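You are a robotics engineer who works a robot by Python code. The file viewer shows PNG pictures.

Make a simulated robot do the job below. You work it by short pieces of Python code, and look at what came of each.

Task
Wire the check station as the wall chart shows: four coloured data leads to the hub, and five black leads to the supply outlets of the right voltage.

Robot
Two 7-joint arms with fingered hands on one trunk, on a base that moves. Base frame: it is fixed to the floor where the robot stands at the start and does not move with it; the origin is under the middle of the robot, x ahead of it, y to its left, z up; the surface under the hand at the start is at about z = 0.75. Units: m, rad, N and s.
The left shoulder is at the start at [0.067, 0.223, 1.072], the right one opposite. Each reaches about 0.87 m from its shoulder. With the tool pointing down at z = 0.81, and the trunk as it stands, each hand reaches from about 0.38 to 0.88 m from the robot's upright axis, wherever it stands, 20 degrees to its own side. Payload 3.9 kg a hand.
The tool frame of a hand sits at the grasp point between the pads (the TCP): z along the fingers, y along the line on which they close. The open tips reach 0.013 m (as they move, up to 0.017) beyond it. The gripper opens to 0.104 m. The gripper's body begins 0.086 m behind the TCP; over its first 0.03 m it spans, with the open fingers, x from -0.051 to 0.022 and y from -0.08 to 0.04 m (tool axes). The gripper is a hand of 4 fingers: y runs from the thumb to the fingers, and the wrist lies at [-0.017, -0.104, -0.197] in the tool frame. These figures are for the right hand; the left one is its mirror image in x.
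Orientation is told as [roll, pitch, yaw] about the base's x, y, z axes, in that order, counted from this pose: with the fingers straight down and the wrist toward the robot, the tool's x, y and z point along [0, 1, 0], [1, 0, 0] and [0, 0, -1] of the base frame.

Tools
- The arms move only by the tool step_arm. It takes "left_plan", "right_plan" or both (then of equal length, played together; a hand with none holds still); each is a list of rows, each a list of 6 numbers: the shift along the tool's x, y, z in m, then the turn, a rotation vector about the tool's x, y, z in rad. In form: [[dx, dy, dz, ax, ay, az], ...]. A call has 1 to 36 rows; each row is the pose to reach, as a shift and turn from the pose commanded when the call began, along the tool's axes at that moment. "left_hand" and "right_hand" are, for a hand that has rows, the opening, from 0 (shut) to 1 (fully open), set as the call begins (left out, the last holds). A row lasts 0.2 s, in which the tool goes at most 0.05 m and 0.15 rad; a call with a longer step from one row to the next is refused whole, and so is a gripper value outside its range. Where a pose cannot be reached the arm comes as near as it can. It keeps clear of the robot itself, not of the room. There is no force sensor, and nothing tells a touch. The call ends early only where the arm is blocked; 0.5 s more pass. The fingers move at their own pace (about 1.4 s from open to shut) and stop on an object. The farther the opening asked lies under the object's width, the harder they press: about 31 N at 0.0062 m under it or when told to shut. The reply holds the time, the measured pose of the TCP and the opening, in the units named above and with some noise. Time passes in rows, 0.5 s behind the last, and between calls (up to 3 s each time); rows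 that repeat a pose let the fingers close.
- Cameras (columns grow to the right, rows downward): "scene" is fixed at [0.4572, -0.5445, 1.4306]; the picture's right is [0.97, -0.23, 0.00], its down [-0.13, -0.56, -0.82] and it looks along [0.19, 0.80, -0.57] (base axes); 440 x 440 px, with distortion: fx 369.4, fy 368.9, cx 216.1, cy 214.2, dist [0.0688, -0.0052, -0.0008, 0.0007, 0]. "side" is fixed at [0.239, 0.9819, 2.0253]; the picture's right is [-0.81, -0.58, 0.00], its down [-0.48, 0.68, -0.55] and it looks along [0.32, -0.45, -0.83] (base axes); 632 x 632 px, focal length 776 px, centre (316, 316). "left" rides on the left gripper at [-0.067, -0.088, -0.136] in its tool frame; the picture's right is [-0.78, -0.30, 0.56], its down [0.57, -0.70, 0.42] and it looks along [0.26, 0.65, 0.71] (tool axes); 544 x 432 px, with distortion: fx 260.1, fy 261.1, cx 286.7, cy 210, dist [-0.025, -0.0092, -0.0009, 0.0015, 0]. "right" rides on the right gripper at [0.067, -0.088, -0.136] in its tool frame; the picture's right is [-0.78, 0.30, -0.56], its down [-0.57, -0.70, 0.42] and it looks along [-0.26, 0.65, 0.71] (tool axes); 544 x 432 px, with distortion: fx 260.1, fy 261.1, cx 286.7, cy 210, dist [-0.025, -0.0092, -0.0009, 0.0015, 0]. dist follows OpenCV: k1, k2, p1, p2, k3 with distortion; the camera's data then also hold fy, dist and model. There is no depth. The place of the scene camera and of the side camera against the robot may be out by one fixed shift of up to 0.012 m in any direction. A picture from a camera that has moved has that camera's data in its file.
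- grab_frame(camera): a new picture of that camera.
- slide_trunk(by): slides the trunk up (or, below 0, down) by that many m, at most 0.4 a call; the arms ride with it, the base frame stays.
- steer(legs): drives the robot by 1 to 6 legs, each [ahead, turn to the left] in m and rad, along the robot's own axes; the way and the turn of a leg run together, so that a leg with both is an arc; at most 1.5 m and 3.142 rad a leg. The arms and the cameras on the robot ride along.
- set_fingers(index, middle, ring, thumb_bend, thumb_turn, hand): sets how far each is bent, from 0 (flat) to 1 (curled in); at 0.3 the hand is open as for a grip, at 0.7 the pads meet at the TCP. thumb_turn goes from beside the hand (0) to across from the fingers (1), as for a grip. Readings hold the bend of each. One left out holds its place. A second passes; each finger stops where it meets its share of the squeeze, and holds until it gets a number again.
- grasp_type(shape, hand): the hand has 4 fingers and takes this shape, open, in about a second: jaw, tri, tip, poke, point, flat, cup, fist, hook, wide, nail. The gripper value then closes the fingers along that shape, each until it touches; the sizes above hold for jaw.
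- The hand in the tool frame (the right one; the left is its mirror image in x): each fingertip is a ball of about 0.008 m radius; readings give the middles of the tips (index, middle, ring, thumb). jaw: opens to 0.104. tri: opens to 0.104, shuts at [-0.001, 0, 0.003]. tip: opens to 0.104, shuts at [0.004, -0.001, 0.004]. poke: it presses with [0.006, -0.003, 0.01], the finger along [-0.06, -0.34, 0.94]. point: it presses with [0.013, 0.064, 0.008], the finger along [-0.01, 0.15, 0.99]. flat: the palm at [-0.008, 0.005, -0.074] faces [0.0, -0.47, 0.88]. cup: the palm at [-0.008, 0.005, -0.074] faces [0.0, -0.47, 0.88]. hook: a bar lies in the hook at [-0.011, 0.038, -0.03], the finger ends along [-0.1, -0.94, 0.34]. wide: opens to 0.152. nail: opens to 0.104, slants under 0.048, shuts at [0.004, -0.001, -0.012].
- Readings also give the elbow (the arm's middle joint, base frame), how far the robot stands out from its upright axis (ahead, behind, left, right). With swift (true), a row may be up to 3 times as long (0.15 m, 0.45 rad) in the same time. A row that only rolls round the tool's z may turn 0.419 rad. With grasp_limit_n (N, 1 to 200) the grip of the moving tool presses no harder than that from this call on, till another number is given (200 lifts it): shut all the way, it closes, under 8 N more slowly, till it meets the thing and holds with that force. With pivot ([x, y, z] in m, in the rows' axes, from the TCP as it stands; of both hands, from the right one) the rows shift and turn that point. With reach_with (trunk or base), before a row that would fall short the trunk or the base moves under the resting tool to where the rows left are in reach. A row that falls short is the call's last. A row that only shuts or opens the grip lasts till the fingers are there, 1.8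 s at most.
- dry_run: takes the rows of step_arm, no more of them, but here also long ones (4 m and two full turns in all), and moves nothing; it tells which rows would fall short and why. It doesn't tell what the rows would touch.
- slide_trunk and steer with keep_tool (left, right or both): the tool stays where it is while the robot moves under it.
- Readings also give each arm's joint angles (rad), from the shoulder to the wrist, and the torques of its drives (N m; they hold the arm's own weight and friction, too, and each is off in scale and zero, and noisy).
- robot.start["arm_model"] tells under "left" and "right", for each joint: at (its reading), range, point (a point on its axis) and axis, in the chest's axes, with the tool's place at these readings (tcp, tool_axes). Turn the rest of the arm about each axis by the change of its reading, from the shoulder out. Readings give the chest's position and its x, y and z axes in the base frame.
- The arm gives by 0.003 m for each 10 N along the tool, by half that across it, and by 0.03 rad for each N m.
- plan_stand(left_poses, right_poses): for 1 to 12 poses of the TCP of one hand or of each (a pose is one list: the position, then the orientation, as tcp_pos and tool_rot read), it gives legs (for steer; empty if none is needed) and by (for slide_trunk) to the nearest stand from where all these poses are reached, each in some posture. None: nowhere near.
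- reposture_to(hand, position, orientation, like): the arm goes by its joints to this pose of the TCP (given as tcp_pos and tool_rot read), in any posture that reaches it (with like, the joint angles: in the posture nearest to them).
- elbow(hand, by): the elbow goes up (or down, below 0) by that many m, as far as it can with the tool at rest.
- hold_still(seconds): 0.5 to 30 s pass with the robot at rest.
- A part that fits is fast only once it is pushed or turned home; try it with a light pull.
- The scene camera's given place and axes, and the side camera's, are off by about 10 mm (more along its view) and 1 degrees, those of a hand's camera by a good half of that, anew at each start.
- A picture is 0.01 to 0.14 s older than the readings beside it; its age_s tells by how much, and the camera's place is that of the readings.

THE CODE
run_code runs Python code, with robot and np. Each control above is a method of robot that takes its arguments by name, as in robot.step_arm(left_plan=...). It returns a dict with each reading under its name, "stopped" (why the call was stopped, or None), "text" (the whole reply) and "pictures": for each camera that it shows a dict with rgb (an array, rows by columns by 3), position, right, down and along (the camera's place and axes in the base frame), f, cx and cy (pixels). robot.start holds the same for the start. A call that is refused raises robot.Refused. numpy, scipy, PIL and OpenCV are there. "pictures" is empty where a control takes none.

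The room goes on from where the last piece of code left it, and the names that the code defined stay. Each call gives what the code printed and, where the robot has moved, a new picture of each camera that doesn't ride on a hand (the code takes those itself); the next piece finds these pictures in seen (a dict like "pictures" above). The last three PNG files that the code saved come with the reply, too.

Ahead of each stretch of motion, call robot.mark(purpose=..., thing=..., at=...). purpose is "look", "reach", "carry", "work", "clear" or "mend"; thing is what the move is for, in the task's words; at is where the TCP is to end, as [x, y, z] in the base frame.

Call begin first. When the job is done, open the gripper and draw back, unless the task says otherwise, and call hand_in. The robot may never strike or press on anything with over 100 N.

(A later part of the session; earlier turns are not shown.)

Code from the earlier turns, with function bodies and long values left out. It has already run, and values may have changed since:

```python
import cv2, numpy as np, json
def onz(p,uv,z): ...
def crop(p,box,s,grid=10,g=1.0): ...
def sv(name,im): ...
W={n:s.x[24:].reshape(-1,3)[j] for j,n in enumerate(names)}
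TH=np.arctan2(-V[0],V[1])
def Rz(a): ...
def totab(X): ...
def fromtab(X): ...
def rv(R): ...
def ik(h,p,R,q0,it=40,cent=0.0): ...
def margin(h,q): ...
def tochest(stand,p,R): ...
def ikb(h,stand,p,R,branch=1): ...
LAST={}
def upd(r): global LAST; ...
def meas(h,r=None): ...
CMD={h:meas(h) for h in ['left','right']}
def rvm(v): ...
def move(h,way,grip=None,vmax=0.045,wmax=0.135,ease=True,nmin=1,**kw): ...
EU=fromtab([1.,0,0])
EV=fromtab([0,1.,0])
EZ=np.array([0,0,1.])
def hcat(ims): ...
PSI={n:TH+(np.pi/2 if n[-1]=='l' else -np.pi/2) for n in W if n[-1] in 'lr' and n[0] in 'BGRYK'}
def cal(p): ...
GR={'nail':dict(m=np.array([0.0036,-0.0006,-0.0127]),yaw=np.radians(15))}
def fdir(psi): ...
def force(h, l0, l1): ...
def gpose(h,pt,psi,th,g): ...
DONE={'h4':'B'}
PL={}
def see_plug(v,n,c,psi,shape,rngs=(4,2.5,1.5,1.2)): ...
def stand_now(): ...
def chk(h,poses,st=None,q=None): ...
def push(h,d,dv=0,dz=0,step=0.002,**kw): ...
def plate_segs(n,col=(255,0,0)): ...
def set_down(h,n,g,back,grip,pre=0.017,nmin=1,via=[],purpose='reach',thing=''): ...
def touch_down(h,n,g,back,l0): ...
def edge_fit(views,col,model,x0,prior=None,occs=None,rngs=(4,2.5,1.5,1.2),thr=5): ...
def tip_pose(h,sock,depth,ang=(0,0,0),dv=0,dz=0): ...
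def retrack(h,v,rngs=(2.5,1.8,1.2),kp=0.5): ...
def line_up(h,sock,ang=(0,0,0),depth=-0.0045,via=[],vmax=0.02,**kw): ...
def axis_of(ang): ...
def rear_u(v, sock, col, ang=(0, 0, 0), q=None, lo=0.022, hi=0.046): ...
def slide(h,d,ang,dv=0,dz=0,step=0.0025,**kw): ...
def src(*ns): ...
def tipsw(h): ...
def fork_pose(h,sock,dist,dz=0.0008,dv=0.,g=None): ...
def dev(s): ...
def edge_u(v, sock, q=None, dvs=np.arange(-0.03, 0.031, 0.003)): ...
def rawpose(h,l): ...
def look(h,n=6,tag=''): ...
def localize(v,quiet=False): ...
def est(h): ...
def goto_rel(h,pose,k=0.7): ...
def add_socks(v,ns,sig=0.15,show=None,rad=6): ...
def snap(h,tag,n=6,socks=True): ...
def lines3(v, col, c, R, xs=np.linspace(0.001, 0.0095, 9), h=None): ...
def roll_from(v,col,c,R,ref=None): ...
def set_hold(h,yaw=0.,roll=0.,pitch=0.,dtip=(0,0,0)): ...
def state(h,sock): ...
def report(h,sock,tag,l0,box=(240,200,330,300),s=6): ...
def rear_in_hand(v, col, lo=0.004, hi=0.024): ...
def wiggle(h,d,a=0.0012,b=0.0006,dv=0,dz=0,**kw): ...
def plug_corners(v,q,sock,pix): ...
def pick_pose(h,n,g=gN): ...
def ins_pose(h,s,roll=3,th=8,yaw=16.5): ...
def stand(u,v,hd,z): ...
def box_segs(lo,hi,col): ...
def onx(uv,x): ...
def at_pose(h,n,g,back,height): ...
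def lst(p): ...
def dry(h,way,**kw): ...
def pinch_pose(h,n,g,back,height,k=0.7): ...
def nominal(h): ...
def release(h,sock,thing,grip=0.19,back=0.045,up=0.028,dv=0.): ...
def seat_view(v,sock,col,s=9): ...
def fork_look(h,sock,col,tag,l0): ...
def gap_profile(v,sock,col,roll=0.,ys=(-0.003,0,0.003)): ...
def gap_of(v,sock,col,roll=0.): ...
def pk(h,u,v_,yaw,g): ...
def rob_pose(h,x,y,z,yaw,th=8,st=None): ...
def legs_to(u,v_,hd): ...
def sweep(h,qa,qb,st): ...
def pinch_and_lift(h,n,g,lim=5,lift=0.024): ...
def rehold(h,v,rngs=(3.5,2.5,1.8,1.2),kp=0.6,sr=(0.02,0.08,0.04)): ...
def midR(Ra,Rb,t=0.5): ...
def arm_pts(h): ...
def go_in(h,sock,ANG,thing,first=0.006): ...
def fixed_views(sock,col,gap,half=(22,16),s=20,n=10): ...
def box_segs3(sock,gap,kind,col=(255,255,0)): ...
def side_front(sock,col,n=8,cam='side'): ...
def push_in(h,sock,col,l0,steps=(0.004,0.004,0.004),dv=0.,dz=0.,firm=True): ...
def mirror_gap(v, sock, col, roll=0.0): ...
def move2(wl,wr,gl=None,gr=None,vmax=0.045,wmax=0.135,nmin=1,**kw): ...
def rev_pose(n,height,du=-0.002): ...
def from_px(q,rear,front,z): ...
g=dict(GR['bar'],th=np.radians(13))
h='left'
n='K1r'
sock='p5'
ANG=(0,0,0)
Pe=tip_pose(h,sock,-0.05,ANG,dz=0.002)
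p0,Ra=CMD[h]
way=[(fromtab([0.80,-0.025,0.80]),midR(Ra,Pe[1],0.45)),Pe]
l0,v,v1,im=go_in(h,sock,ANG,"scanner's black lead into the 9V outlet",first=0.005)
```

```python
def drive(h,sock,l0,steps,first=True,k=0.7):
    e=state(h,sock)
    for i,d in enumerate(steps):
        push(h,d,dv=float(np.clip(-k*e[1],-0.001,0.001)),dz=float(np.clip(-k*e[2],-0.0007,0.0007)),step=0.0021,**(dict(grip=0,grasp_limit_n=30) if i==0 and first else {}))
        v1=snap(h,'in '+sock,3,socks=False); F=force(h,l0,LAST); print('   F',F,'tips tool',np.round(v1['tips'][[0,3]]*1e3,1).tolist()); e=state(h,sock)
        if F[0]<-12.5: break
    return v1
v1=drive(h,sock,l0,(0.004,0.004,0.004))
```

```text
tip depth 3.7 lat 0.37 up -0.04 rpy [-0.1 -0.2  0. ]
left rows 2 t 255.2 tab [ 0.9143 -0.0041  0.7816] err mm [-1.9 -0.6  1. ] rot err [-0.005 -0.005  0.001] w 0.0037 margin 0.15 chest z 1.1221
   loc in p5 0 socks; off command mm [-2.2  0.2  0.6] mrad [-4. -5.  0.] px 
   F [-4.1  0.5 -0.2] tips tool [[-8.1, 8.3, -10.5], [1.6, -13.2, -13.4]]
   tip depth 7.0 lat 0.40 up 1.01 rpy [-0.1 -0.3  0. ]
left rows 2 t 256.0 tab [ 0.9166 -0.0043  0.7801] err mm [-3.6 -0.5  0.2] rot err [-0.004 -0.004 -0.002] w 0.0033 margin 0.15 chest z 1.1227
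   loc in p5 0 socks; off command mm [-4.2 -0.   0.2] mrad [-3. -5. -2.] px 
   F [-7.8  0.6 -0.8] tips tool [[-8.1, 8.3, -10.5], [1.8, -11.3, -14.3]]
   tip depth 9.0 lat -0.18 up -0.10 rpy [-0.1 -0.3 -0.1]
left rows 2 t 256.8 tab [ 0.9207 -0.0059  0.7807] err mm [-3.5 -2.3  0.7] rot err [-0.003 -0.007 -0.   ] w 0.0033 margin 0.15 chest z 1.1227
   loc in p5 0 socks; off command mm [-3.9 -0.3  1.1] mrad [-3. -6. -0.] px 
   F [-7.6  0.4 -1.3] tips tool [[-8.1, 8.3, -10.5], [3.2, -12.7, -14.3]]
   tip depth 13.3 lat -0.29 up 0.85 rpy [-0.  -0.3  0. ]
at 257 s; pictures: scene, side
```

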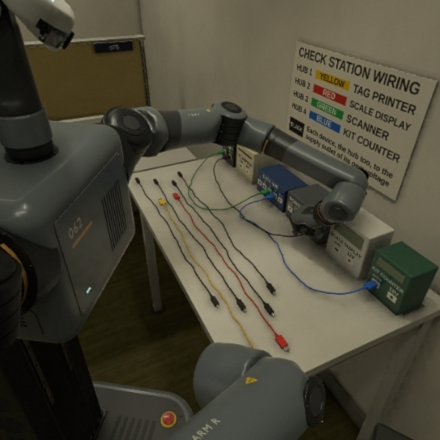

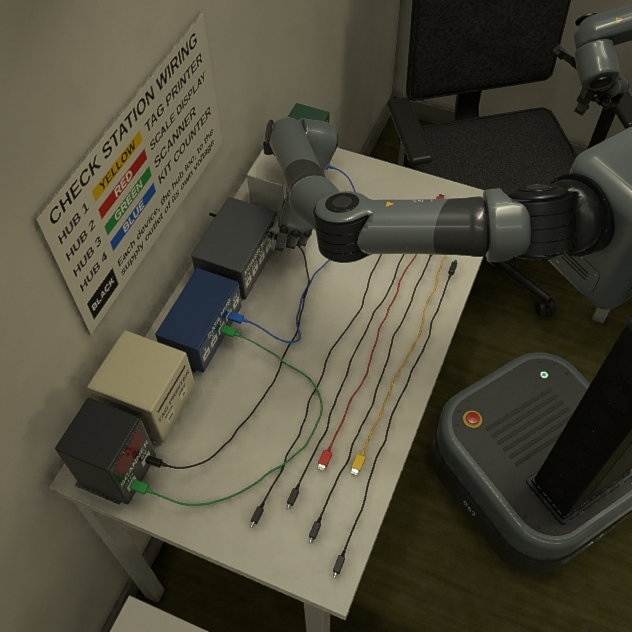

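```python
va=v1
v1=drive(h,sock,l0,(0.0035,),first=False)
sv('a.png',hcat([crop(va,(235,205,325,285),7,10,0.6),crop(v1,(235,205,325,285),7,10,0.6)]))
```

```text
tip depth 13.3 lat -0.29 up 0.85 rpy [-0.  -0.3  0. ]
left rows 2 t 257.4 tab [ 0.9202 -0.0048  0.7795] err mm [-7.5 -1.3  0.1] rot err [-0.002 -0.006 -0.002] w 0.0033 margin 0.15 chest z 1.1225
   loc in p5 0 socks; off command mm [-6.6 -1.2  1.3] mrad [-2. -6. -1.] px 
   F [-10.9   0.3  -1.3] tips tool [[-8.1, 8.3, -10.5], [3.2, -12.7, -14.3]]
   tip depth 14.1 lat -1.03 up 0.47 rpy [ 0.  -0.3 -0. ]
at 257 s; pictures: scene, side, a.png
```

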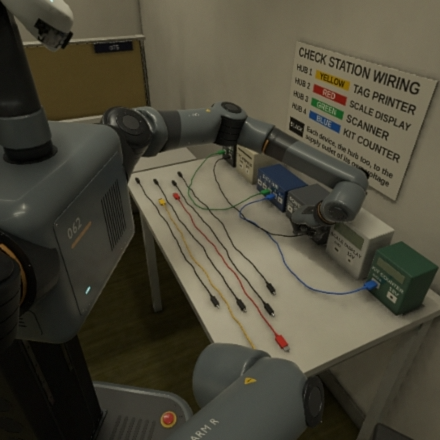

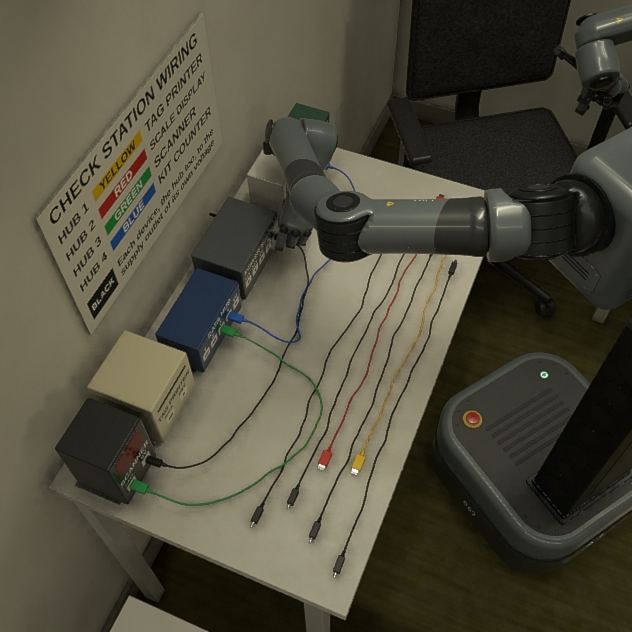

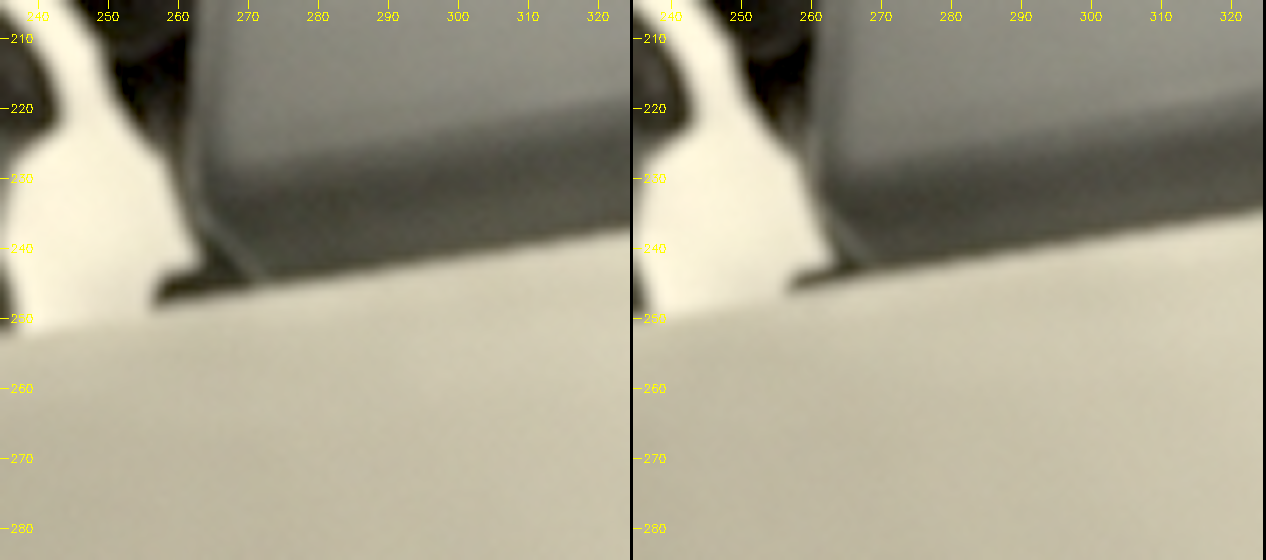

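```python
push(h,-0.008,step=0.003); print(force(h,l0,LAST))
DONE[sock]='K'
v=release(h,sock,"scanner's black lead",grip=0.19,back=0.06,up=0.025)
mirror_gap(v,sock,'K'); gap_of(v,sock,'K'); sv('a.png',seat_view(v,sock,'K')); sv('b.png',v['rgb'])
```

```text
left rows 3 t 258.5 tab [ 0.9199 -0.0048  0.7788] err mm [ 0.1 -1.3 -0.6] rot err [-0.004 -0.011 -0.002] w 0.0033 margin 0.15 chest z 1.1217
[ 0.3 -1.5  1.8]
left rows 1 t 260.0 tab [ 0.9188 -0.004   0.78  ] err mm [-0.9 -0.5  0.6] rot err [-0.003 -0.007 -0.001] w 0.0214 margin 0.15 chest z 1.1217
left rows 5 t 261.4 tab [ 0.8594 -0.0031  0.8043] err mm [-0.3  0.4 -0.1] rot err [-0.004 -0.007  0.001] w 0.0212 margin 0.11 chest z 1.1224
   loc after p5 0 socks; off command mm [-0.  -0.1 -0.6] mrad [-4. -7.  0.] px 
   p5: front 0.6 mirror -1.0 view 7.7 deg -> gap 0.56
   p5 front 1.0 rear 27.0
at 261 s; pictures: scene, side, a.png, b.png
```

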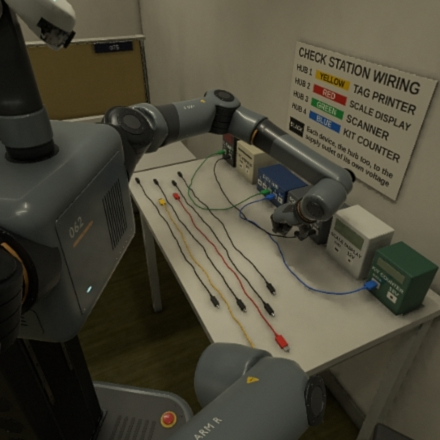

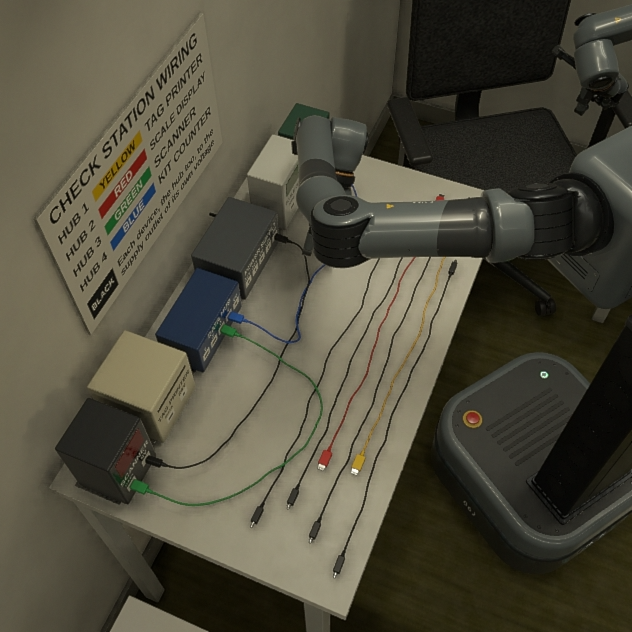

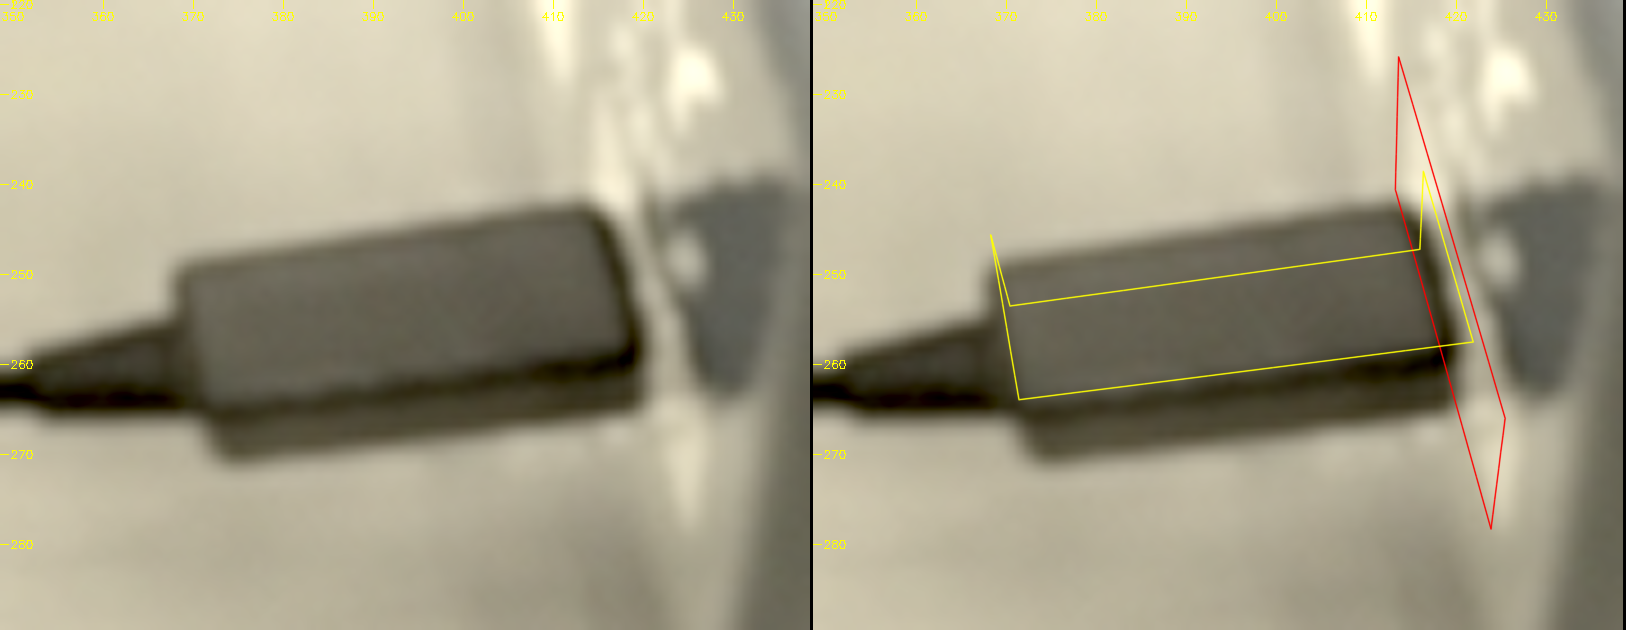

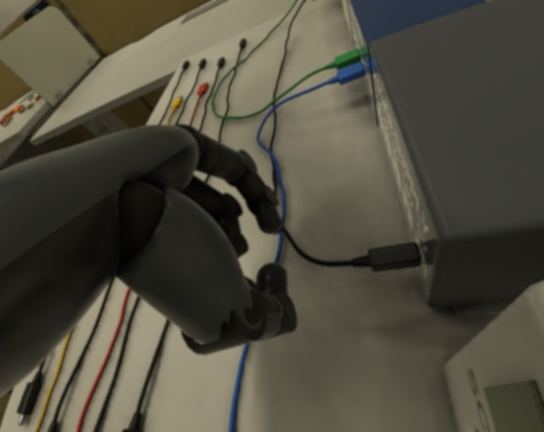

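```python
def sock_pose(h,s,g,roll=0.,back=0.022):
    p,R=gpose(h,W[s]-EU*back+EZ*0.001,TH,g['th'],g); Q=rvm(EU*np.radians(roll)); return W[s]+Q@(p-W[s]),Q@R
def pk_pose(h,n,g):
    c=W[n]-0.009*fdir(PSI[n]); c=np.r_[c[:2],0.757]; return gpose(h,c,PSI[n],g['th'],g)
gb=dict(GR['bar'],th=np.radians(13))
JA2={'K2l':pk_pose('right','K2l',gb),'K3l':pk_pose('right','K3l',gb),'p4':sock_pose('right','p4',gb,-22),'hP':sock_pose('right','hP',gb,22)}
JB2={'K3r':pk_pose('left','K3r',gb),'K2r':pk_pose('left','K2r',gb),'Rr':pk_pose('left','Rr',GR['usb']),'K4r':pk_pose('left','K4r',gb),'Yr':pk_pose('left','Yr',GR['usb']),'K5r':pk_pose('left','K5r',gb),
     'p3':sock_pose('left','p3',gb,-22),'kcP':sock_pose('left','kcP',gb,-8),'sdD':sock_pose('left','sdD',GR['usb']),'p2':sock_pose('left','p2',gb,-22),'prD':sock_pose('left','prD',GR['usb']),'sdP':sock_pose('left','sdP',gb,-8)}
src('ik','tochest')
print(LAST['right_joint angles'], LAST.get('robot stands out'), [k for k in LAST.keys()])
import time; t=time.time(); print(ikb('right',stand(0.24,0.36,42,1.15),*JA2['K2l']), time.time()-t)
```

```text
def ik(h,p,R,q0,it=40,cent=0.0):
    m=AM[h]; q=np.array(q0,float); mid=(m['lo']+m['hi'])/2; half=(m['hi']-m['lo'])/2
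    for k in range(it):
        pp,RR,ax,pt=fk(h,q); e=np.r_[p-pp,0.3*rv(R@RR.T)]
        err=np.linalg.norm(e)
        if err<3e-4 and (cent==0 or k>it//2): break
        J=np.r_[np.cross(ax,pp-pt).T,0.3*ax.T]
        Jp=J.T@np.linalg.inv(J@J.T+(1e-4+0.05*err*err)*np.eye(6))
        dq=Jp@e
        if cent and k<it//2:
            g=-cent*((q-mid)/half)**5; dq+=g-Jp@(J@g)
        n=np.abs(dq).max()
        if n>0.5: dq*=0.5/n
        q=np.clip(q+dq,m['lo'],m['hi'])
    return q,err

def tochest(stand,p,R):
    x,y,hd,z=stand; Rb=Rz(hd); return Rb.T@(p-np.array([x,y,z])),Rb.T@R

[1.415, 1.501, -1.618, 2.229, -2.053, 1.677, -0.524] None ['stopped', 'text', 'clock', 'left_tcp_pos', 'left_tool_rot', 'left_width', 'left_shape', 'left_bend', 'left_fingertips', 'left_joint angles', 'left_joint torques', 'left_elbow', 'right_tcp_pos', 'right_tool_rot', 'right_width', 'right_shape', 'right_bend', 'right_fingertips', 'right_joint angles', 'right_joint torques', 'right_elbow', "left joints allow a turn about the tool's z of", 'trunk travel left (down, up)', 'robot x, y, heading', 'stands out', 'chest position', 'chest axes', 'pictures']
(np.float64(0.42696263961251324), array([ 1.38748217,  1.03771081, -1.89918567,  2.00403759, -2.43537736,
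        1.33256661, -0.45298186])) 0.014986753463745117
at 261 s; pictures: none, as the robot has not moved
```

```python
def ikm(h,st,p,R):
    pc,Rc=tochest(st,p,R); best=-1
    for q0 in ([1.5,0.7,-1.5,1.4,-2.0,1.4,-0.6],[1.0,1.3,-1.6,1.2,-1.6,1.3,-0.6]):
        q,e=ik(h,pc,Rc,q0,40,0.5)
        if e<2e-3: best=max(best,float(margin(h,q)))
        if best>0: break
    return round(best,2)
JA3={'Rl':pk_pose('right','Rl',GR['alpha']),'K4l':pk_pose('right','K4l',gb),'Yl':pk_pose('right','Yl',GR['alpha']),'K5l':pk_pose('right','K5l',gb),
     'h2':sock_pose('right','h2',GR['alpha'],-4),'h1':sock_pose('right','h1',GR['alpha'],-4),'prP':sock_pose('right','prP',gb,0),'p1':sock_pose('right','p1',gb,-22)}
def search(h,J,us,vs,hds,zs,top=8):
    res=[]
    for u_ in us:
        for v_ in vs:
            for hd in hds:
                for z in zs:
                    s_=stand(u_,v_,hd,z); ms=[]
                    for k in J:
                        ms.append(ikm(h,s_,*J[k]))
                        if ms[-1]<0.05: break
                    res.append((min(ms),u_,v_,hd,z,ms))
    res.sort(key=lambda r:-r[0]); print(list(J))
    for r in res[:top]: print(r)
    return res
t=time.time(); rA2=search('right',JA2,(0.2,0.26),(0.0,0.12,0.24,0.36),(15,30,45),(1.12,1.2),14); print(time.time()-t)
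rB2=search('left',JB2,(0.14,0.2,0.26),(-0.1,0.0,0.1,0.2),(-20,-35,-50),(1.1,1.18),10); print(time.time()-t)
print(LAST['stands out'],LAST['trunk travel left (down, up)'])
```

```text
['K2l', 'K3l', 'p4', 'hP']
(0.46, 0.2, 0.24, 45, 1.2, [0.58, 0.5, 0.46, 0.84])
(0.46, 0.26, 0.36, 15, 1.2, [0.56, 0.48, 0.46, 0.76])
(0.43, 0.2, 0.36, 15, 1.12, [0.66, 0.57, 0.43, 0.64])
(0.43, 0.2, 0.36, 30, 1.12, [0.55, 0.46, 0.43, 0.7])
(0.41, 0.2, 0.24, 30, 1.2, [0.64, 0.59, 0.41, 0.74])
(0.41, 0.26, 0.24, 45, 1.2, [0.6, 0.54, 0.41, 0.87])
(0.4, 0.26, 0.36, 30, 1.2, [0.47, 0.4, 0.49, 0.85])
(0.37, 0.26, 0.36, 15, 1.12, [0.64, 0.58, 0.37, 0.65])
(0.37, 0.26, 0.36, 30, 1.12, [0.58, 0.38, 0.37, 0.72])
(0.36, 0.26, 0.24, 30, 1.2, [0.61, 0.55, 0.36, 0.74])
(0.35, 0.2, 0.36, 30, 1.2, [0.45, 0.35, 0.55, 0.82])
(0.35, 0.26, 0.24, 15, 1.2, [0.36, 0.46, 0.35, 0.7])
(0.34, 0.2, 0.12, 45, 1.2, [0.7, 0.65, 0.34, 0.73])
(0.34, 0.2, 0.24, 45, 1.12, [0.66, 0.59, 0.34, 0.71])
1.5658531188964844
['K3r', 'K2r', 'Rr', 'K4r', 'Yr', 'K5r', 'p3', 'kcP', 'sdD', 'p2', 'prD', 'sdP']
(0.06, 0.26, -0.1, -35, 1.18, [0.25, 0.06, 0.48, 0.23, 0.44, 0.09, 0.83, 0.33, 0.44, 0.88, 0.86, 0.5])
(0.06, 0.26, 0.0, -50, 1.1, [0.23, 0.13, 0.48, 0.11, 0.52, 0.06, 0.67, 0.28, 0.33, 0.6, 0.44, 0.39])
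(0.04, 0.2, -0.1, -50, 1.18, [0.09, 0.04])
(0.03, 0.14, 0.0, -50, 1.1, [0.42, 0.41, 0.6, 0.21, 0.58, 0.03])
(0.02, 0.14, -0.1, -50, 1.1, [0.22, 0.28, 0.34, 0.02])
(0.02, 0.14, -0.1, -50, 1.18, [0.15, 0.14, 0.3, 0.02])
(0.01, 0.2, 0.0, -50, 1.1, [0.3, 0.25, 0.53, 0.12, 0.53, 0.01])
(0.01, 0.26, -0.1, -35, 1.1, [0.14, 0.08, 0.37, 0.01])
(-1, 0.14, -0.1, -20, 1.1, [0.48, 0.45, 0.64, 0.37, 0.66, 0.17, 0.58, -1])
(-1, 0.14, -0.1, -20, 1.18, [0.36, 0.31, 0.53, 0.24, 0.57, 0.13, 0.3, -1])
6.976747751235962
[0.585, 0.239, 0.534, 0.548] [-0.574, 0.366]
at 261 s; pictures: none, as the robot has not moved
```

```python
t=time.time()
rB2=search('left',JB2,(0.14,0.18,0.22,0.26),(-0.3,-0.22,-0.14,-0.06,0.06,0.15),(0,-10,-20,-30,-40,-50),(1.04,1.1,1.16),14); print(time.time()-t)
rA3=search('right',JA3,(0.14,0.2,0.26),(0.12,0.24,0.36,0.48),(0,15,30,45),(1.1,1.16,1.22),14); print(time.time()-t)
```

```text
['K3r', 'K2r', 'Rr', 'K4r', 'Yr', 'K5r', 'p3', 'kcP', 'sdD', 'p2', 'prD', 'sdP']
(0.16, 0.26, -0.06, -40, 1.16, [0.32, 0.16, 0.53, 0.22, 0.49, 0.16, 0.81, 0.31, 0.41, 0.86, 0.72, 0.47])
(0.09, 0.22, -0.06, -50, 1.16, [0.21, 0.12, 0.45, 0.12, 0.46, 0.09, 0.76, 0.39, 0.44, 0.71, 0.76, 0.5])
(0.08, 0.26, -0.06, -50, 1.16, [0.21, 0.08, 0.43, 0.13, 0.46, 0.09, 0.68, 0.41, 0.43, 0.63, 0.66, 0.5])
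(0.04, 0.14, -0.3, -40, 1.04, [0.11, 0.19, 0.04])
(0.04, 0.18, -0.3, -10, 1.16, [0.15, 0.25, 0.2, 0.04])
(0.04, 0.18, -0.3, -30, 1.04, [0.04])
(0.04, 0.18, 0.06, 0, 1.1, [0.39, 0.55, 0.08, 0.49, 0.04])
(0.04, 0.18, 0.15, 0, 1.1, [0.04])
(0.04, 0.18, 0.15, -20, 1.16, [0.47, 0.65, 0.04])
(0.04, 0.26, -0.22, -20, 1.1, [0.04])
(0.04, 0.26, -0.14, -10, 1.1, [0.36, 0.33, 0.57, 0.17, 0.54, 0.04])
(0.04, 0.26, -0.14, -30, 1.16, [0.19, 0.05, 0.44, 0.13, 0.42, 0.04])
(0.03, 0.14, -0.3, -20, 1.1, [0.34, 0.45, 0.33, 0.18, 0.18, 0.03])
(0.03, 0.14, -0.22, -10, 1.04, [0.45, 0.56, 0.55, 0.23, 0.41, 0.03])
28.865412712097168
['Rl', 'K4l', 'Yl', 'K5l', 'h2', 'h1', 'prP', 'p1']
(0.25, 0.2, 0.24, 45, 1.16, [0.37, 0.59, 0.28, 0.57, 0.27, 0.25, 0.3, 0.31])
(0.25, 0.26, 0.24, 45, 1.16, [0.3, 0.54, 0.26, 0.56, 0.27, 0.25, 0.34, 0.28])
(0.25, 0.26, 0.36, 15, 1.16, [0.27, 0.53, 0.25, 0.39, 0.29, 0.26, 0.33, 0.33])
(0.24, 0.26, 0.24, 45, 1.22, [0.28, 0.51, 0.24, 0.53, 0.33, 0.3, 0.4, 0.35])
(0.21, 0.26, 0.36, 15, 1.1, [0.29, 0.58, 0.22, 0.47, 0.24, 0.21, 0.28, 0.27])
(0.19, 0.2, 0.24, 45, 1.1, [0.3, 0.61, 0.24, 0.6, 0.21, 0.19, 0.26, 0.23])
(0.19, 0.26, 0.24, 45, 1.1, [0.28, 0.58, 0.26, 0.59, 0.2, 0.19, 0.28, 0.19])
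(0.14, 0.26, 0.24, 30, 1.1, [0.42, 0.63, 0.4, 0.48, 0.18, 0.14, 0.21, 0.19])
(0.13, 0.2, 0.36, 30, 1.16, [0.17, 0.53, 0.13, 0.5, 0.33, 0.31, 0.38, 0.38])
(0.13, 0.26, 0.36, 30, 1.16, [0.16, 0.46, 0.13, 0.5, 0.31, 0.29, 0.38, 0.33])
(0.12, 0.26, 0.36, 30, 1.1, [0.14, 0.41, 0.12, 0.51, 0.25, 0.24, 0.33, 0.25])
(0.11, 0.2, 0.36, 30, 1.1, [0.17, 0.45, 0.11, 0.53, 0.27, 0.25, 0.32, 0.31])
(0.1, 0.26, 0.36, 30, 1.22, [0.14, 0.42, 0.1, 0.45, 0.37, 0.35, 0.44, 0.41])
(0.07, 0.26, 0.48, 0, 1.1, [0.07, 0.39, 0.08, 0.42, 0.33, 0.3, 0.35, 0.4])
36.50613474845886
at 261 s; pictures: none, as the robot has not moved
```

```python
st=stand_now()
tpR=CMD['right']; print('right in robot frame',np.round(Rz(-st[2])@(tpR[0]-np.r_[st[:2],st[3]]),3), np.round(np.degrees(rv(Rz(-st[2])@tpR[1]@rob_pose('right',0.42,-0.3,-0.25,0,st=np.array([0,0,0,0.]))[1].T)),1))
for yaw in (-10,-25,-40,-55):
    Pp=rob_pose('left',0.42,0.30,-0.25,yaw); p0,Ra=CMD['left']
    wl=[(p0-EU*0.05+EZ*0.05,midR(Ra,Pp[1],0.3)),Pp]
    print(yaw,np.round(totab(Pp[0]),3),chk('left',wl),ikm('left',st,*Pp))
print(legs_to(0.2,0.24,45))
```

```text
right in robot frame [ 0.417 -0.302 -0.266] [ 0.  0. 20.]
-10 [ 0.776 -0.055  0.859] [0.27, 0.33] 0.33
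-25 [ 0.776 -0.055  0.859] [0.27, 0.25] 0.25
-40 [ 0.777 -0.055  0.859] [0.28, 0.15] 0.15
-55 [ 0.778 -0.056  0.859] [0.29, 0.1] 0.09
[[-0.26178325682606934, 0.0], [0.0, 1.3927070280335836], [0.2193843700904245, 0.0]]
at 261 s; pictures: none, as the robot has not moved
```

```python
Pp=rob_pose('left',0.42,0.30,-0.25,-10); p0,Ra=CMD['left']
robot.mark(purpose='clear',thing="scanner's black lead",at=lst(Pp[0]))
move('left',[(p0-EU*0.04+EZ*0.035,midR(Ra,Pp[1],0.3)),Pp])
n='K2l'; h='right'; g=gb; PL[n]=(W[n].copy(),PSI[n])
robot.mark(purpose='reach',thing='black lead for the kit counter, left plug',at=lst(at_pose(h,n,g,0.009,0.028)[0]))
r=upd(robot.steer(legs=legs_to(0.2,0.24,45))); print(r['stopped'])
for hh in ('left','right'): CMD[hh]=meas(hh)
st=stand_now(); print(np.round(totab(np.r_[st[:2],0]),3),np.degrees(st[2]-TH),st[3])
Pk=at_pose(h,n,g,0.009,0.028); p0,Ra=CMD[h]
way=[(Pk[0]+EZ*0.045-EV*0.04,midR(Ra,Pk[1],0.8)),Pk]; print(chk(h,way)); dry(h,way)
```

```text
left rows 8 t 263.4 tab [ 0.7746 -0.0567  0.8605] err mm [-0.9 -1.6  1. ] rot err [-0.006  0.001 -0.005] w 0.0212 margin 0.13 chest z 1.1224
None
[0.2  0.24 0.  ] 44.99628726125711 1.1232
[0.62, 0.68]
dry: every row is in reach | right fingertips at the last pose, as now bent (base frame): [[0.613, 0.673, 0.779], [0.591, 0.647, 0.807], [0.585, 0.627, 0.81], [0.575, 0.667, 0.778]]
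at 271 s; pictures: scene, side
```

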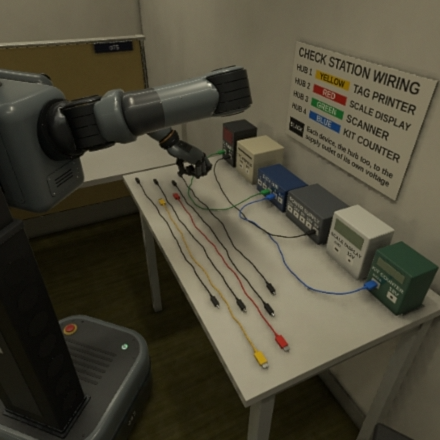

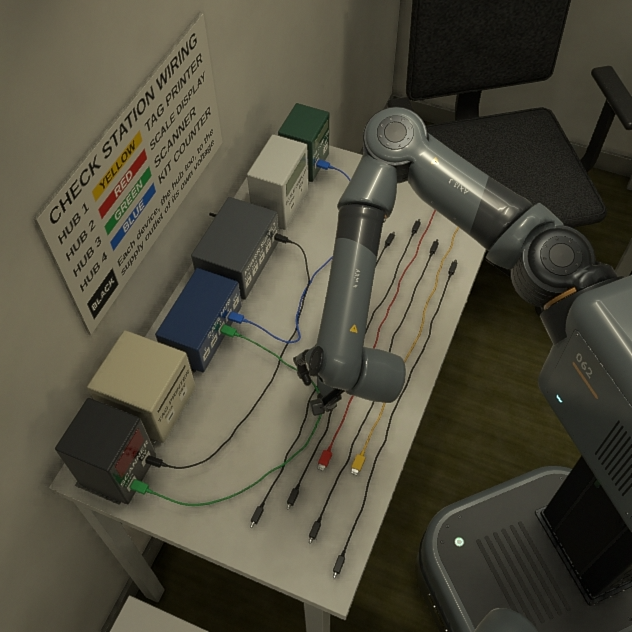

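```python
move(h,way,grip=0.2)
v=snap(h,'over '+n); c,psi,im=see_plug(v,n,*PL[n],'nail',rngs=(6,4,2.5,1.5,1.2)); sv('a.png',im); sv('b.png',v['rgb'])
```

```text
right rows 7 t 272.3 tab [0.7305 0.5162 0.7638] err mm [ 1.6 -1.3 -0.9] rot err [-0.001  0.    -0.003] w 0.0204 margin 0.56 chest z 1.1222
    prD [-0.3  0.2] | prP [-0.3  0.2]
   loc over K2l 2 socks; off command mm [ 1.4 -0.8 -0.8] mrad [-2. -0. -4.] px 0.06
   plug K2l [0.7321 0.5274 0.7553] moved [ 4.8 -0.8] yaw 88.3 (68, 0.04, [0.9, -0.5]) tips [[-9.0, -16.9, 22.8], [-9.1, 20.5, 21.9]]
at 272 s; pictures: scene, side, a.png, b.png
```

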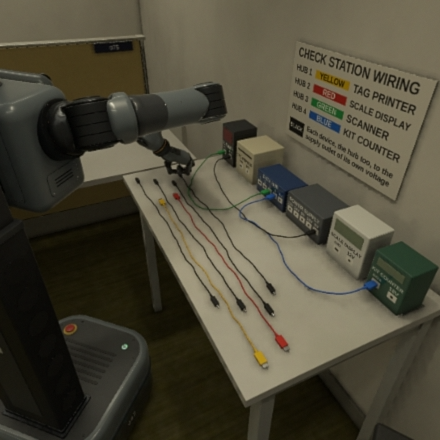

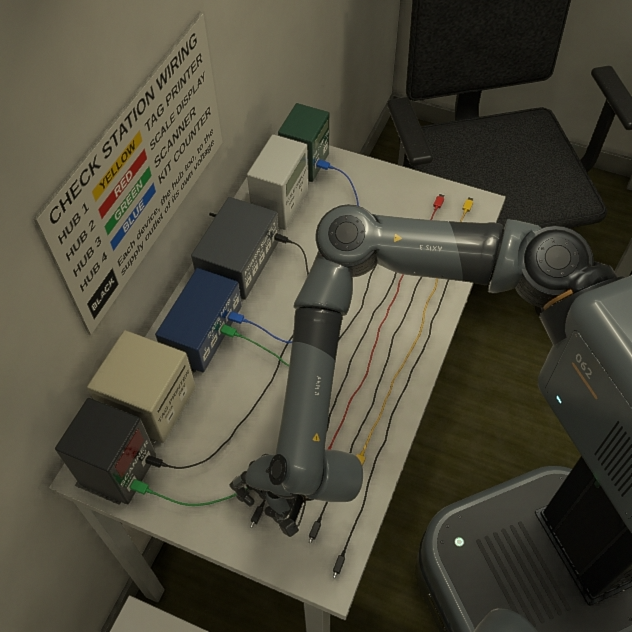

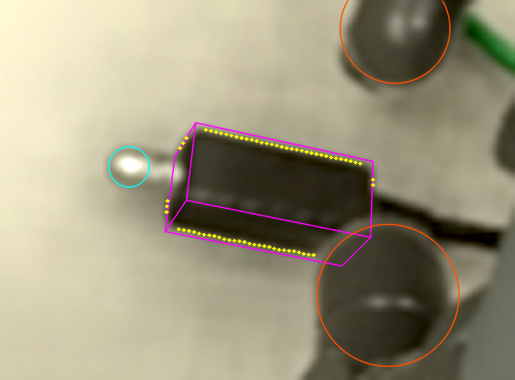

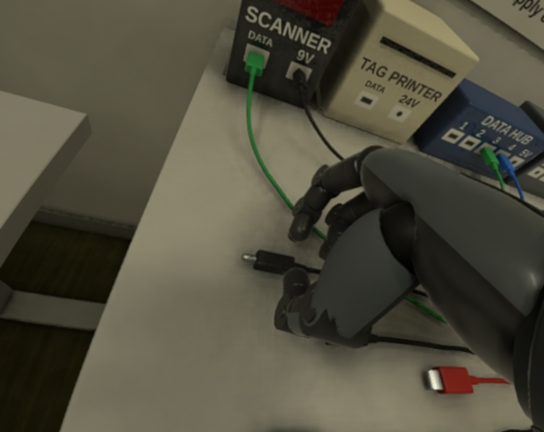

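```python
q=cal(v); G=np.array([totab(onz(q,px,0.752)[0]) for px in [(290,205),(318,233),(425,309)]]); print(np.round(G,4))
d=np.min([np.linalg.norm(G[0,:2]+(G[1,:2]-G[0,:2])*t-(totab(PL[n][0])[:2]+[0.0175,-0.0085])) for t in np.linspace(0,2,50)]); print('index to green',d)
if d>0.0095:
    move(h,[pinch_pose(h,n,g,0.0085,g['press'])],vmax=0.008)
    im=pinch_and_lift(h,n,g); sv('a.png',im)
```

```text
[[0.789  0.5143 0.752 ]
 [0.767  0.4891 0.752 ]
 [0.7159 0.3942 0.752 ]]
index to green 0.03278185964778021
right rows 4 t 273.5 tab [0.734  0.5178 0.7448] err mm [1.7 0.1 0.8] rot err [ 0.006 -0.004  0.   ] w 0.0208 margin 0.54 chest z 1.1238
right rows 1 t 274.6 tab [0.7343 0.518  0.7445] err mm [2.  0.3 0.5] rot err [ 0.006 -0.004  0.   ] w 0.0095 margin 0.54 chest z 1.1236
    prD [0.7 1.1] | prP [0.6 0.9] | h1 [0.5 0.7]
   loc pinch K2l 3 socks; off command mm [ 1.  -0.   0.8] mrad [ 6. -3. -0.] px 0.13
   plug K2l [0.7319 0.5274 0.7553] moved [-0.1  0. ] yaw 89.3 (45, 0.06, [0.8, -0.5]) tips [[-7.9, -11.6, 3.0], [-7.8, 13.5, 3.6]]
pinch K2l shift mm [ 0.01 -0.01  0.01] rot deg [-0.1  0.1 -0. ] dim [ 0.3 -1. ] [(45, 0.06)] tip moved [-0.   -0.03 -0.07]
right rows 4 t 275.7 tab [0.7334 0.5163 0.7687] err mm [ 1.1 -1.4  0.7] rot err [ 0.006 -0.004  0.   ] w 0.0078 margin 0.57 chest z 1.1236
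    prD [-0.2  0.7] | prP [-0.1  0.6]
   loc lift K2l 2 socks; off command mm [ 0.4 -0.3  0.2] mrad [ 6. -3.  1.] px 0.07
lift K2l shift mm [ 0.24  0.64 -0.02] rot deg [-0.1  0.4  0. ] dim [ 0.2 -1.2] [(43, 0.05)] tip moved [ 0.22  0.65 -0.23]
   in hand: pinch moved [ 0.21  0.63 -0.06] tip turned [ 0.    0.05 -0.1 ] fit rpy [-0.   0.2  0. ]
   tips [[8.1, 9.0, -11.9], [0.6, -14.9, -14.4]] [[8.1, 9.0, -11.9], [1.8, -15.4, -12.9]]
at 276 s; pictures: scene, side, a.png
```

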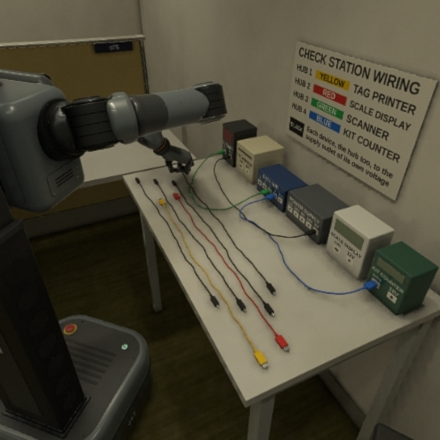

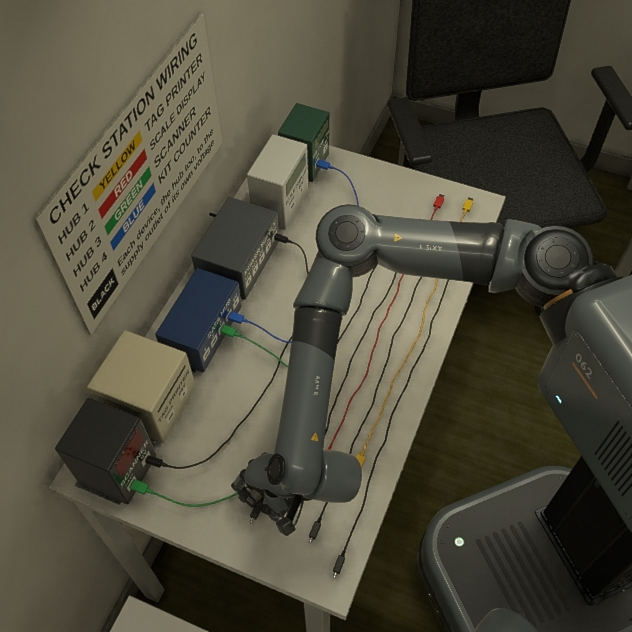

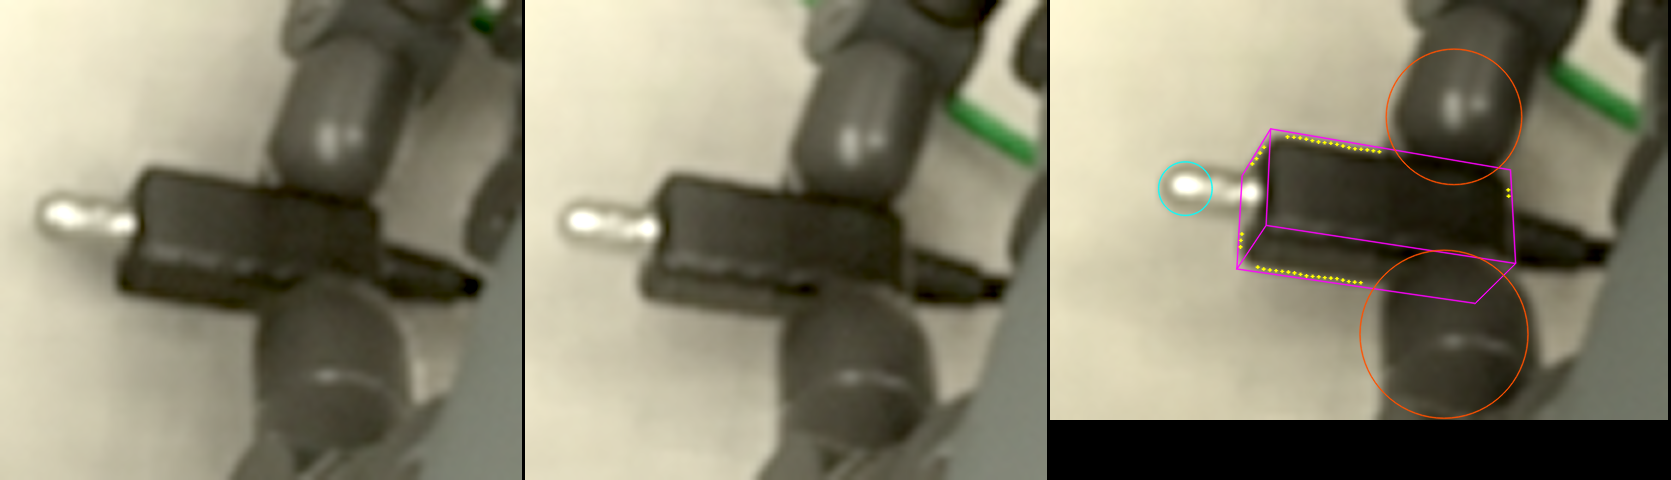

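```python
sock='p4'; ANG=(0,0,-20)
Pe=tip_pose(h,sock,-0.055,ANG,dz=0.002); p0,Ra=CMD[h]; Re=Pe[1]; Rf=tip_pose(h,sock,-0.05,(0,0,0))[1]
for zt in (0.90,0.94):
    way1=[(fromtab([0.675,0.49,0.83]),midR(Ra,Rf,0.15)),(fromtab([0.645,0.38,zt-0.02]),midR(Ra,Rf,0.4)),(fromtab([0.67,0.22,zt]),midR(Ra,Rf,0.7))]
    way2=[(fromtab([0.78,0.07,zt-0.04]),midR(Rf,Re,0.4)),Pe]
    print(chk(h,way1+way2+[tip_pose(h,sock,0.014,ANG)])); dry(h,way1+way2)
```

```text
[0.51, 0.36, 0.13, 0.24, 0.3, 0.36]
dry: every row is in reach | right fingertips at the last pose, as now bent (base frame): [[0.83, 0.206, 0.798], [0.801, 0.231, 0.824], [0.781, 0.236, 0.823], [0.826, 0.229, 0.789]]
[0.51, 0.31, 0.06, 0.2, 0.29, 0.36]
dry: every row is in reach | right fingertips at the last pose, as now bent (base frame): [[0.83, 0.206, 0.798], [0.801, 0.231, 0.824], [0.781, 0.236, 0.823], [0.826, 0.229, 0.789]]
at 276 s; pictures: scene, side
```

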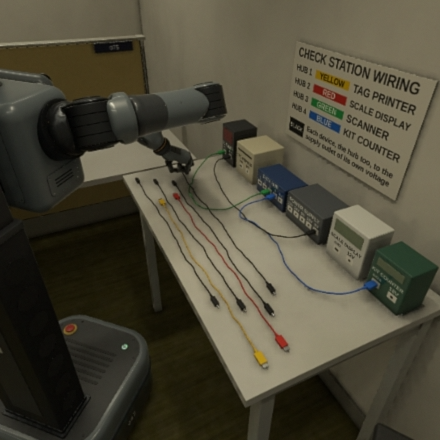

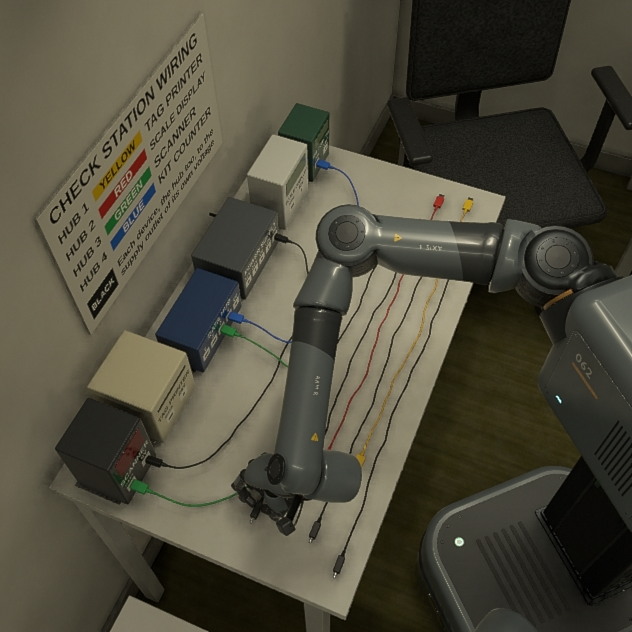

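```python
zt=0.91
way1=[(fromtab([0.675,0.49,0.83]),midR(Ra,Rf,0.12)),(fromtab([0.645,0.38,zt-0.02]),midR(Ra,Rf,0.35)),(fromtab([0.68,0.23,zt]),midR(Ra,Rf,0.6))]
robot.mark(purpose='carry',thing="kit counter's black lead to the 18V outlet",at=lst(Pe[0]))
move(h,way1,grip=0,grasp_limit_n=14,vmax=0.035)
v=snap(h,'mid '+n); sv('a.png',v['rgb'])
```

```text
right rows 12 t 278.6 tab [0.68   0.2293 0.908 ] err mm [-0.  -0.7 -2. ] rot err [ 0.003 -0.002  0.002] w 0.0063 margin 0.1 chest z 1.1246
    h2 [-0.9  0.8] | hP [-0.5  0.6]
   loc mid K2l 2 socks; off command mm [ 0.5 -0.7 -1.5] mrad [ 2. -3.  0.] px 0.07
at 279 s; pictures: scene, side, a.png
```

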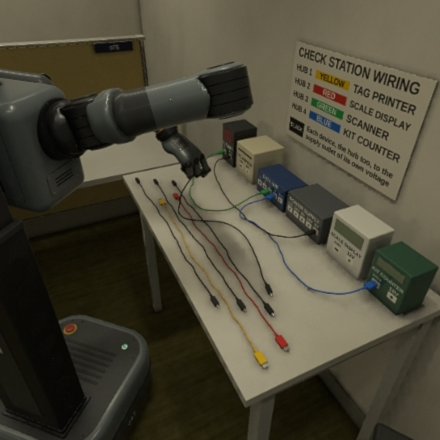

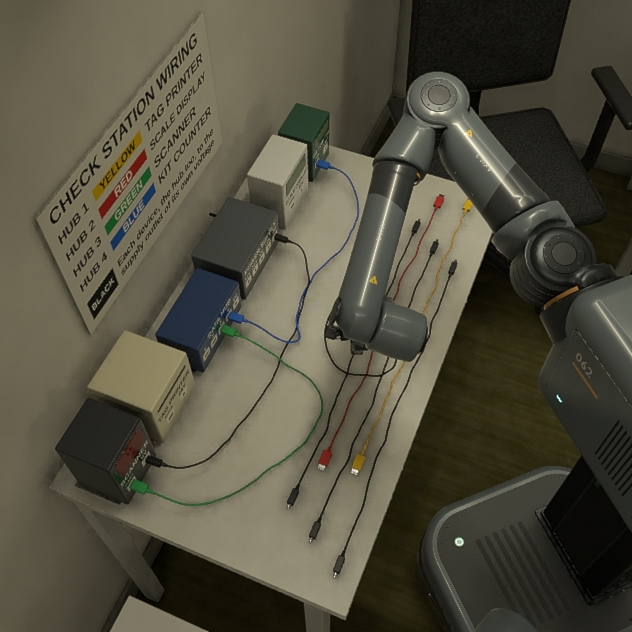

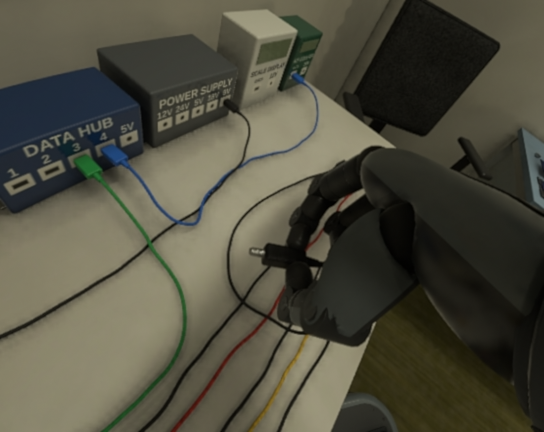

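```python
way2=[(fromtab([0.80,0.10,0.91]),midR(Ra,Rf,0.95)),(fromtab([0.845,0.03,0.85]),midR(Rf,Re,0.6)),Pe]
print(chk(h,way2))
move(h,way2,vmax=0.035)
v=snap(h,'before '+sock); im=rehold(h,v,kp=0.8); state(h,sock); sv('a.png',v['rgb']); sv('b.png',im)
```

```text
[0.29, 0.26, 0.3]
right rows 12 t 281.7 tab [0.8549 0.019  0.7825] err mm [ 2.3  0.  -0.4] rot err [ 0.003 -0.005  0.001] w 0.0063 margin 0.35 chest z 1.1245
    p2 [-1.8 -1.2] | p3 [-1.3 -1.1] | p4(x) [-1.  -1.9]
   loc before p4 2 socks; off command mm [ 1.1 -0.7 -0.5] mrad [ 3. -3.  1.] px 0.14
before p4 shift mm [0.14 0.22 0.01] rot deg [-0.1 -1.3 -1.1] dim [ 0.4 -1. ] [(40, 0.05)] tip moved [ 0.19 -0.37  0.75]
   in hand: pinch moved [ 0.4   0.86 -0.08] tip turned [ 0.   -0.43  0.9 ] fit rpy [ 0.  -1.3 -0.9]
   tip depth -53.7 lat -0.62 up 2.60 rpy [-19.8  -2.1  -0.1]
at 282 s; pictures: scene, side, a.png, b.png
```

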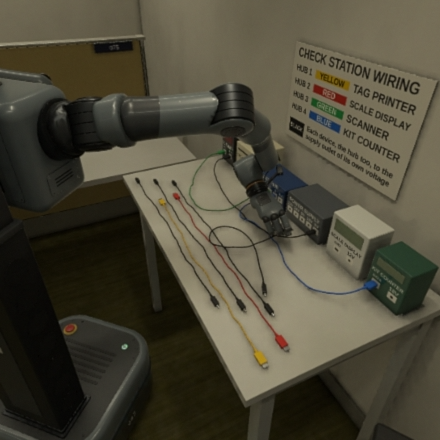

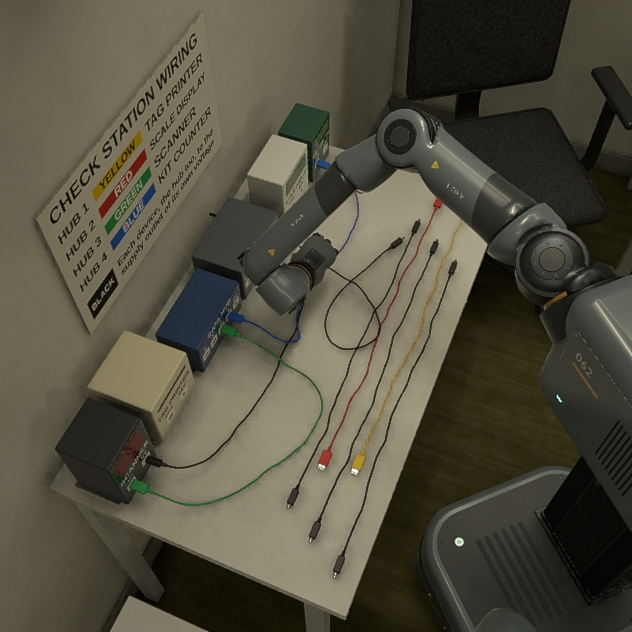

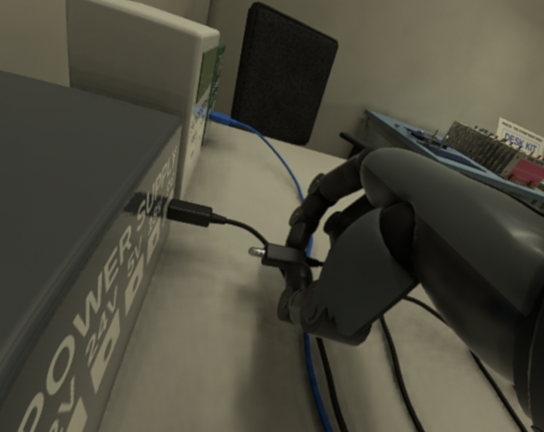

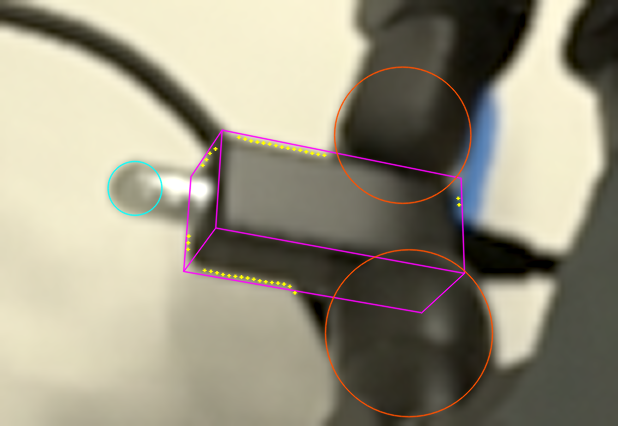

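```python
l0,v,v1,im=go_in(h,sock,ANG,"kit counter's black lead into the 18V outlet",first=0.005); sv('a.png',im); sv('b.png',v1['rgb'])
```

```text
right rows 4 t 282.8 tab [0.9037 0.0178 0.7803] err mm [ 1.3 -1.4 -1. ] rot err [ 0.002 -0.003 -0.   ] w 0.0063 margin 0.38 chest z 1.1245
   loc at p4 0 socks; off command mm [ 1.  -0.7 -1.2] mrad [ 2. -3. -1.] px 
   tip depth -3.7 lat -0.33 up -0.88 rpy [-20.   -0.1  -0.1]
   elbow, wrist [[0.688, 0.041, 1.156], [0.879, 0.194, 0.916], [0.878, 0.147, 0.888]] [1.155, 1.511, -1.873, 1.281, -1.892, 1.632, -0.316]
right rows 4 t 284.1 tab [0.9107 0.0182 0.7817] err mm [-0.3 -1.2 -0.2] rot err [ 0.003 -0.006 -0.   ] w 0.0062 margin 0.38 chest z 1.1241
   loc in p4 0 socks; off command mm [-0.5 -1.  -0.1] mrad [ 3. -6.  0.] px 
   F [-3.6 -0.  -0.2] tips tool [[7.8, 7.4, -12.0], [0.3, -13.9, -13.6]]
   tip depth 3.5 lat -0.37 up 0.90 rpy [-19.9  -0.2  -0. ]
at 284 s; pictures: scene, side, a.png, b.png
```

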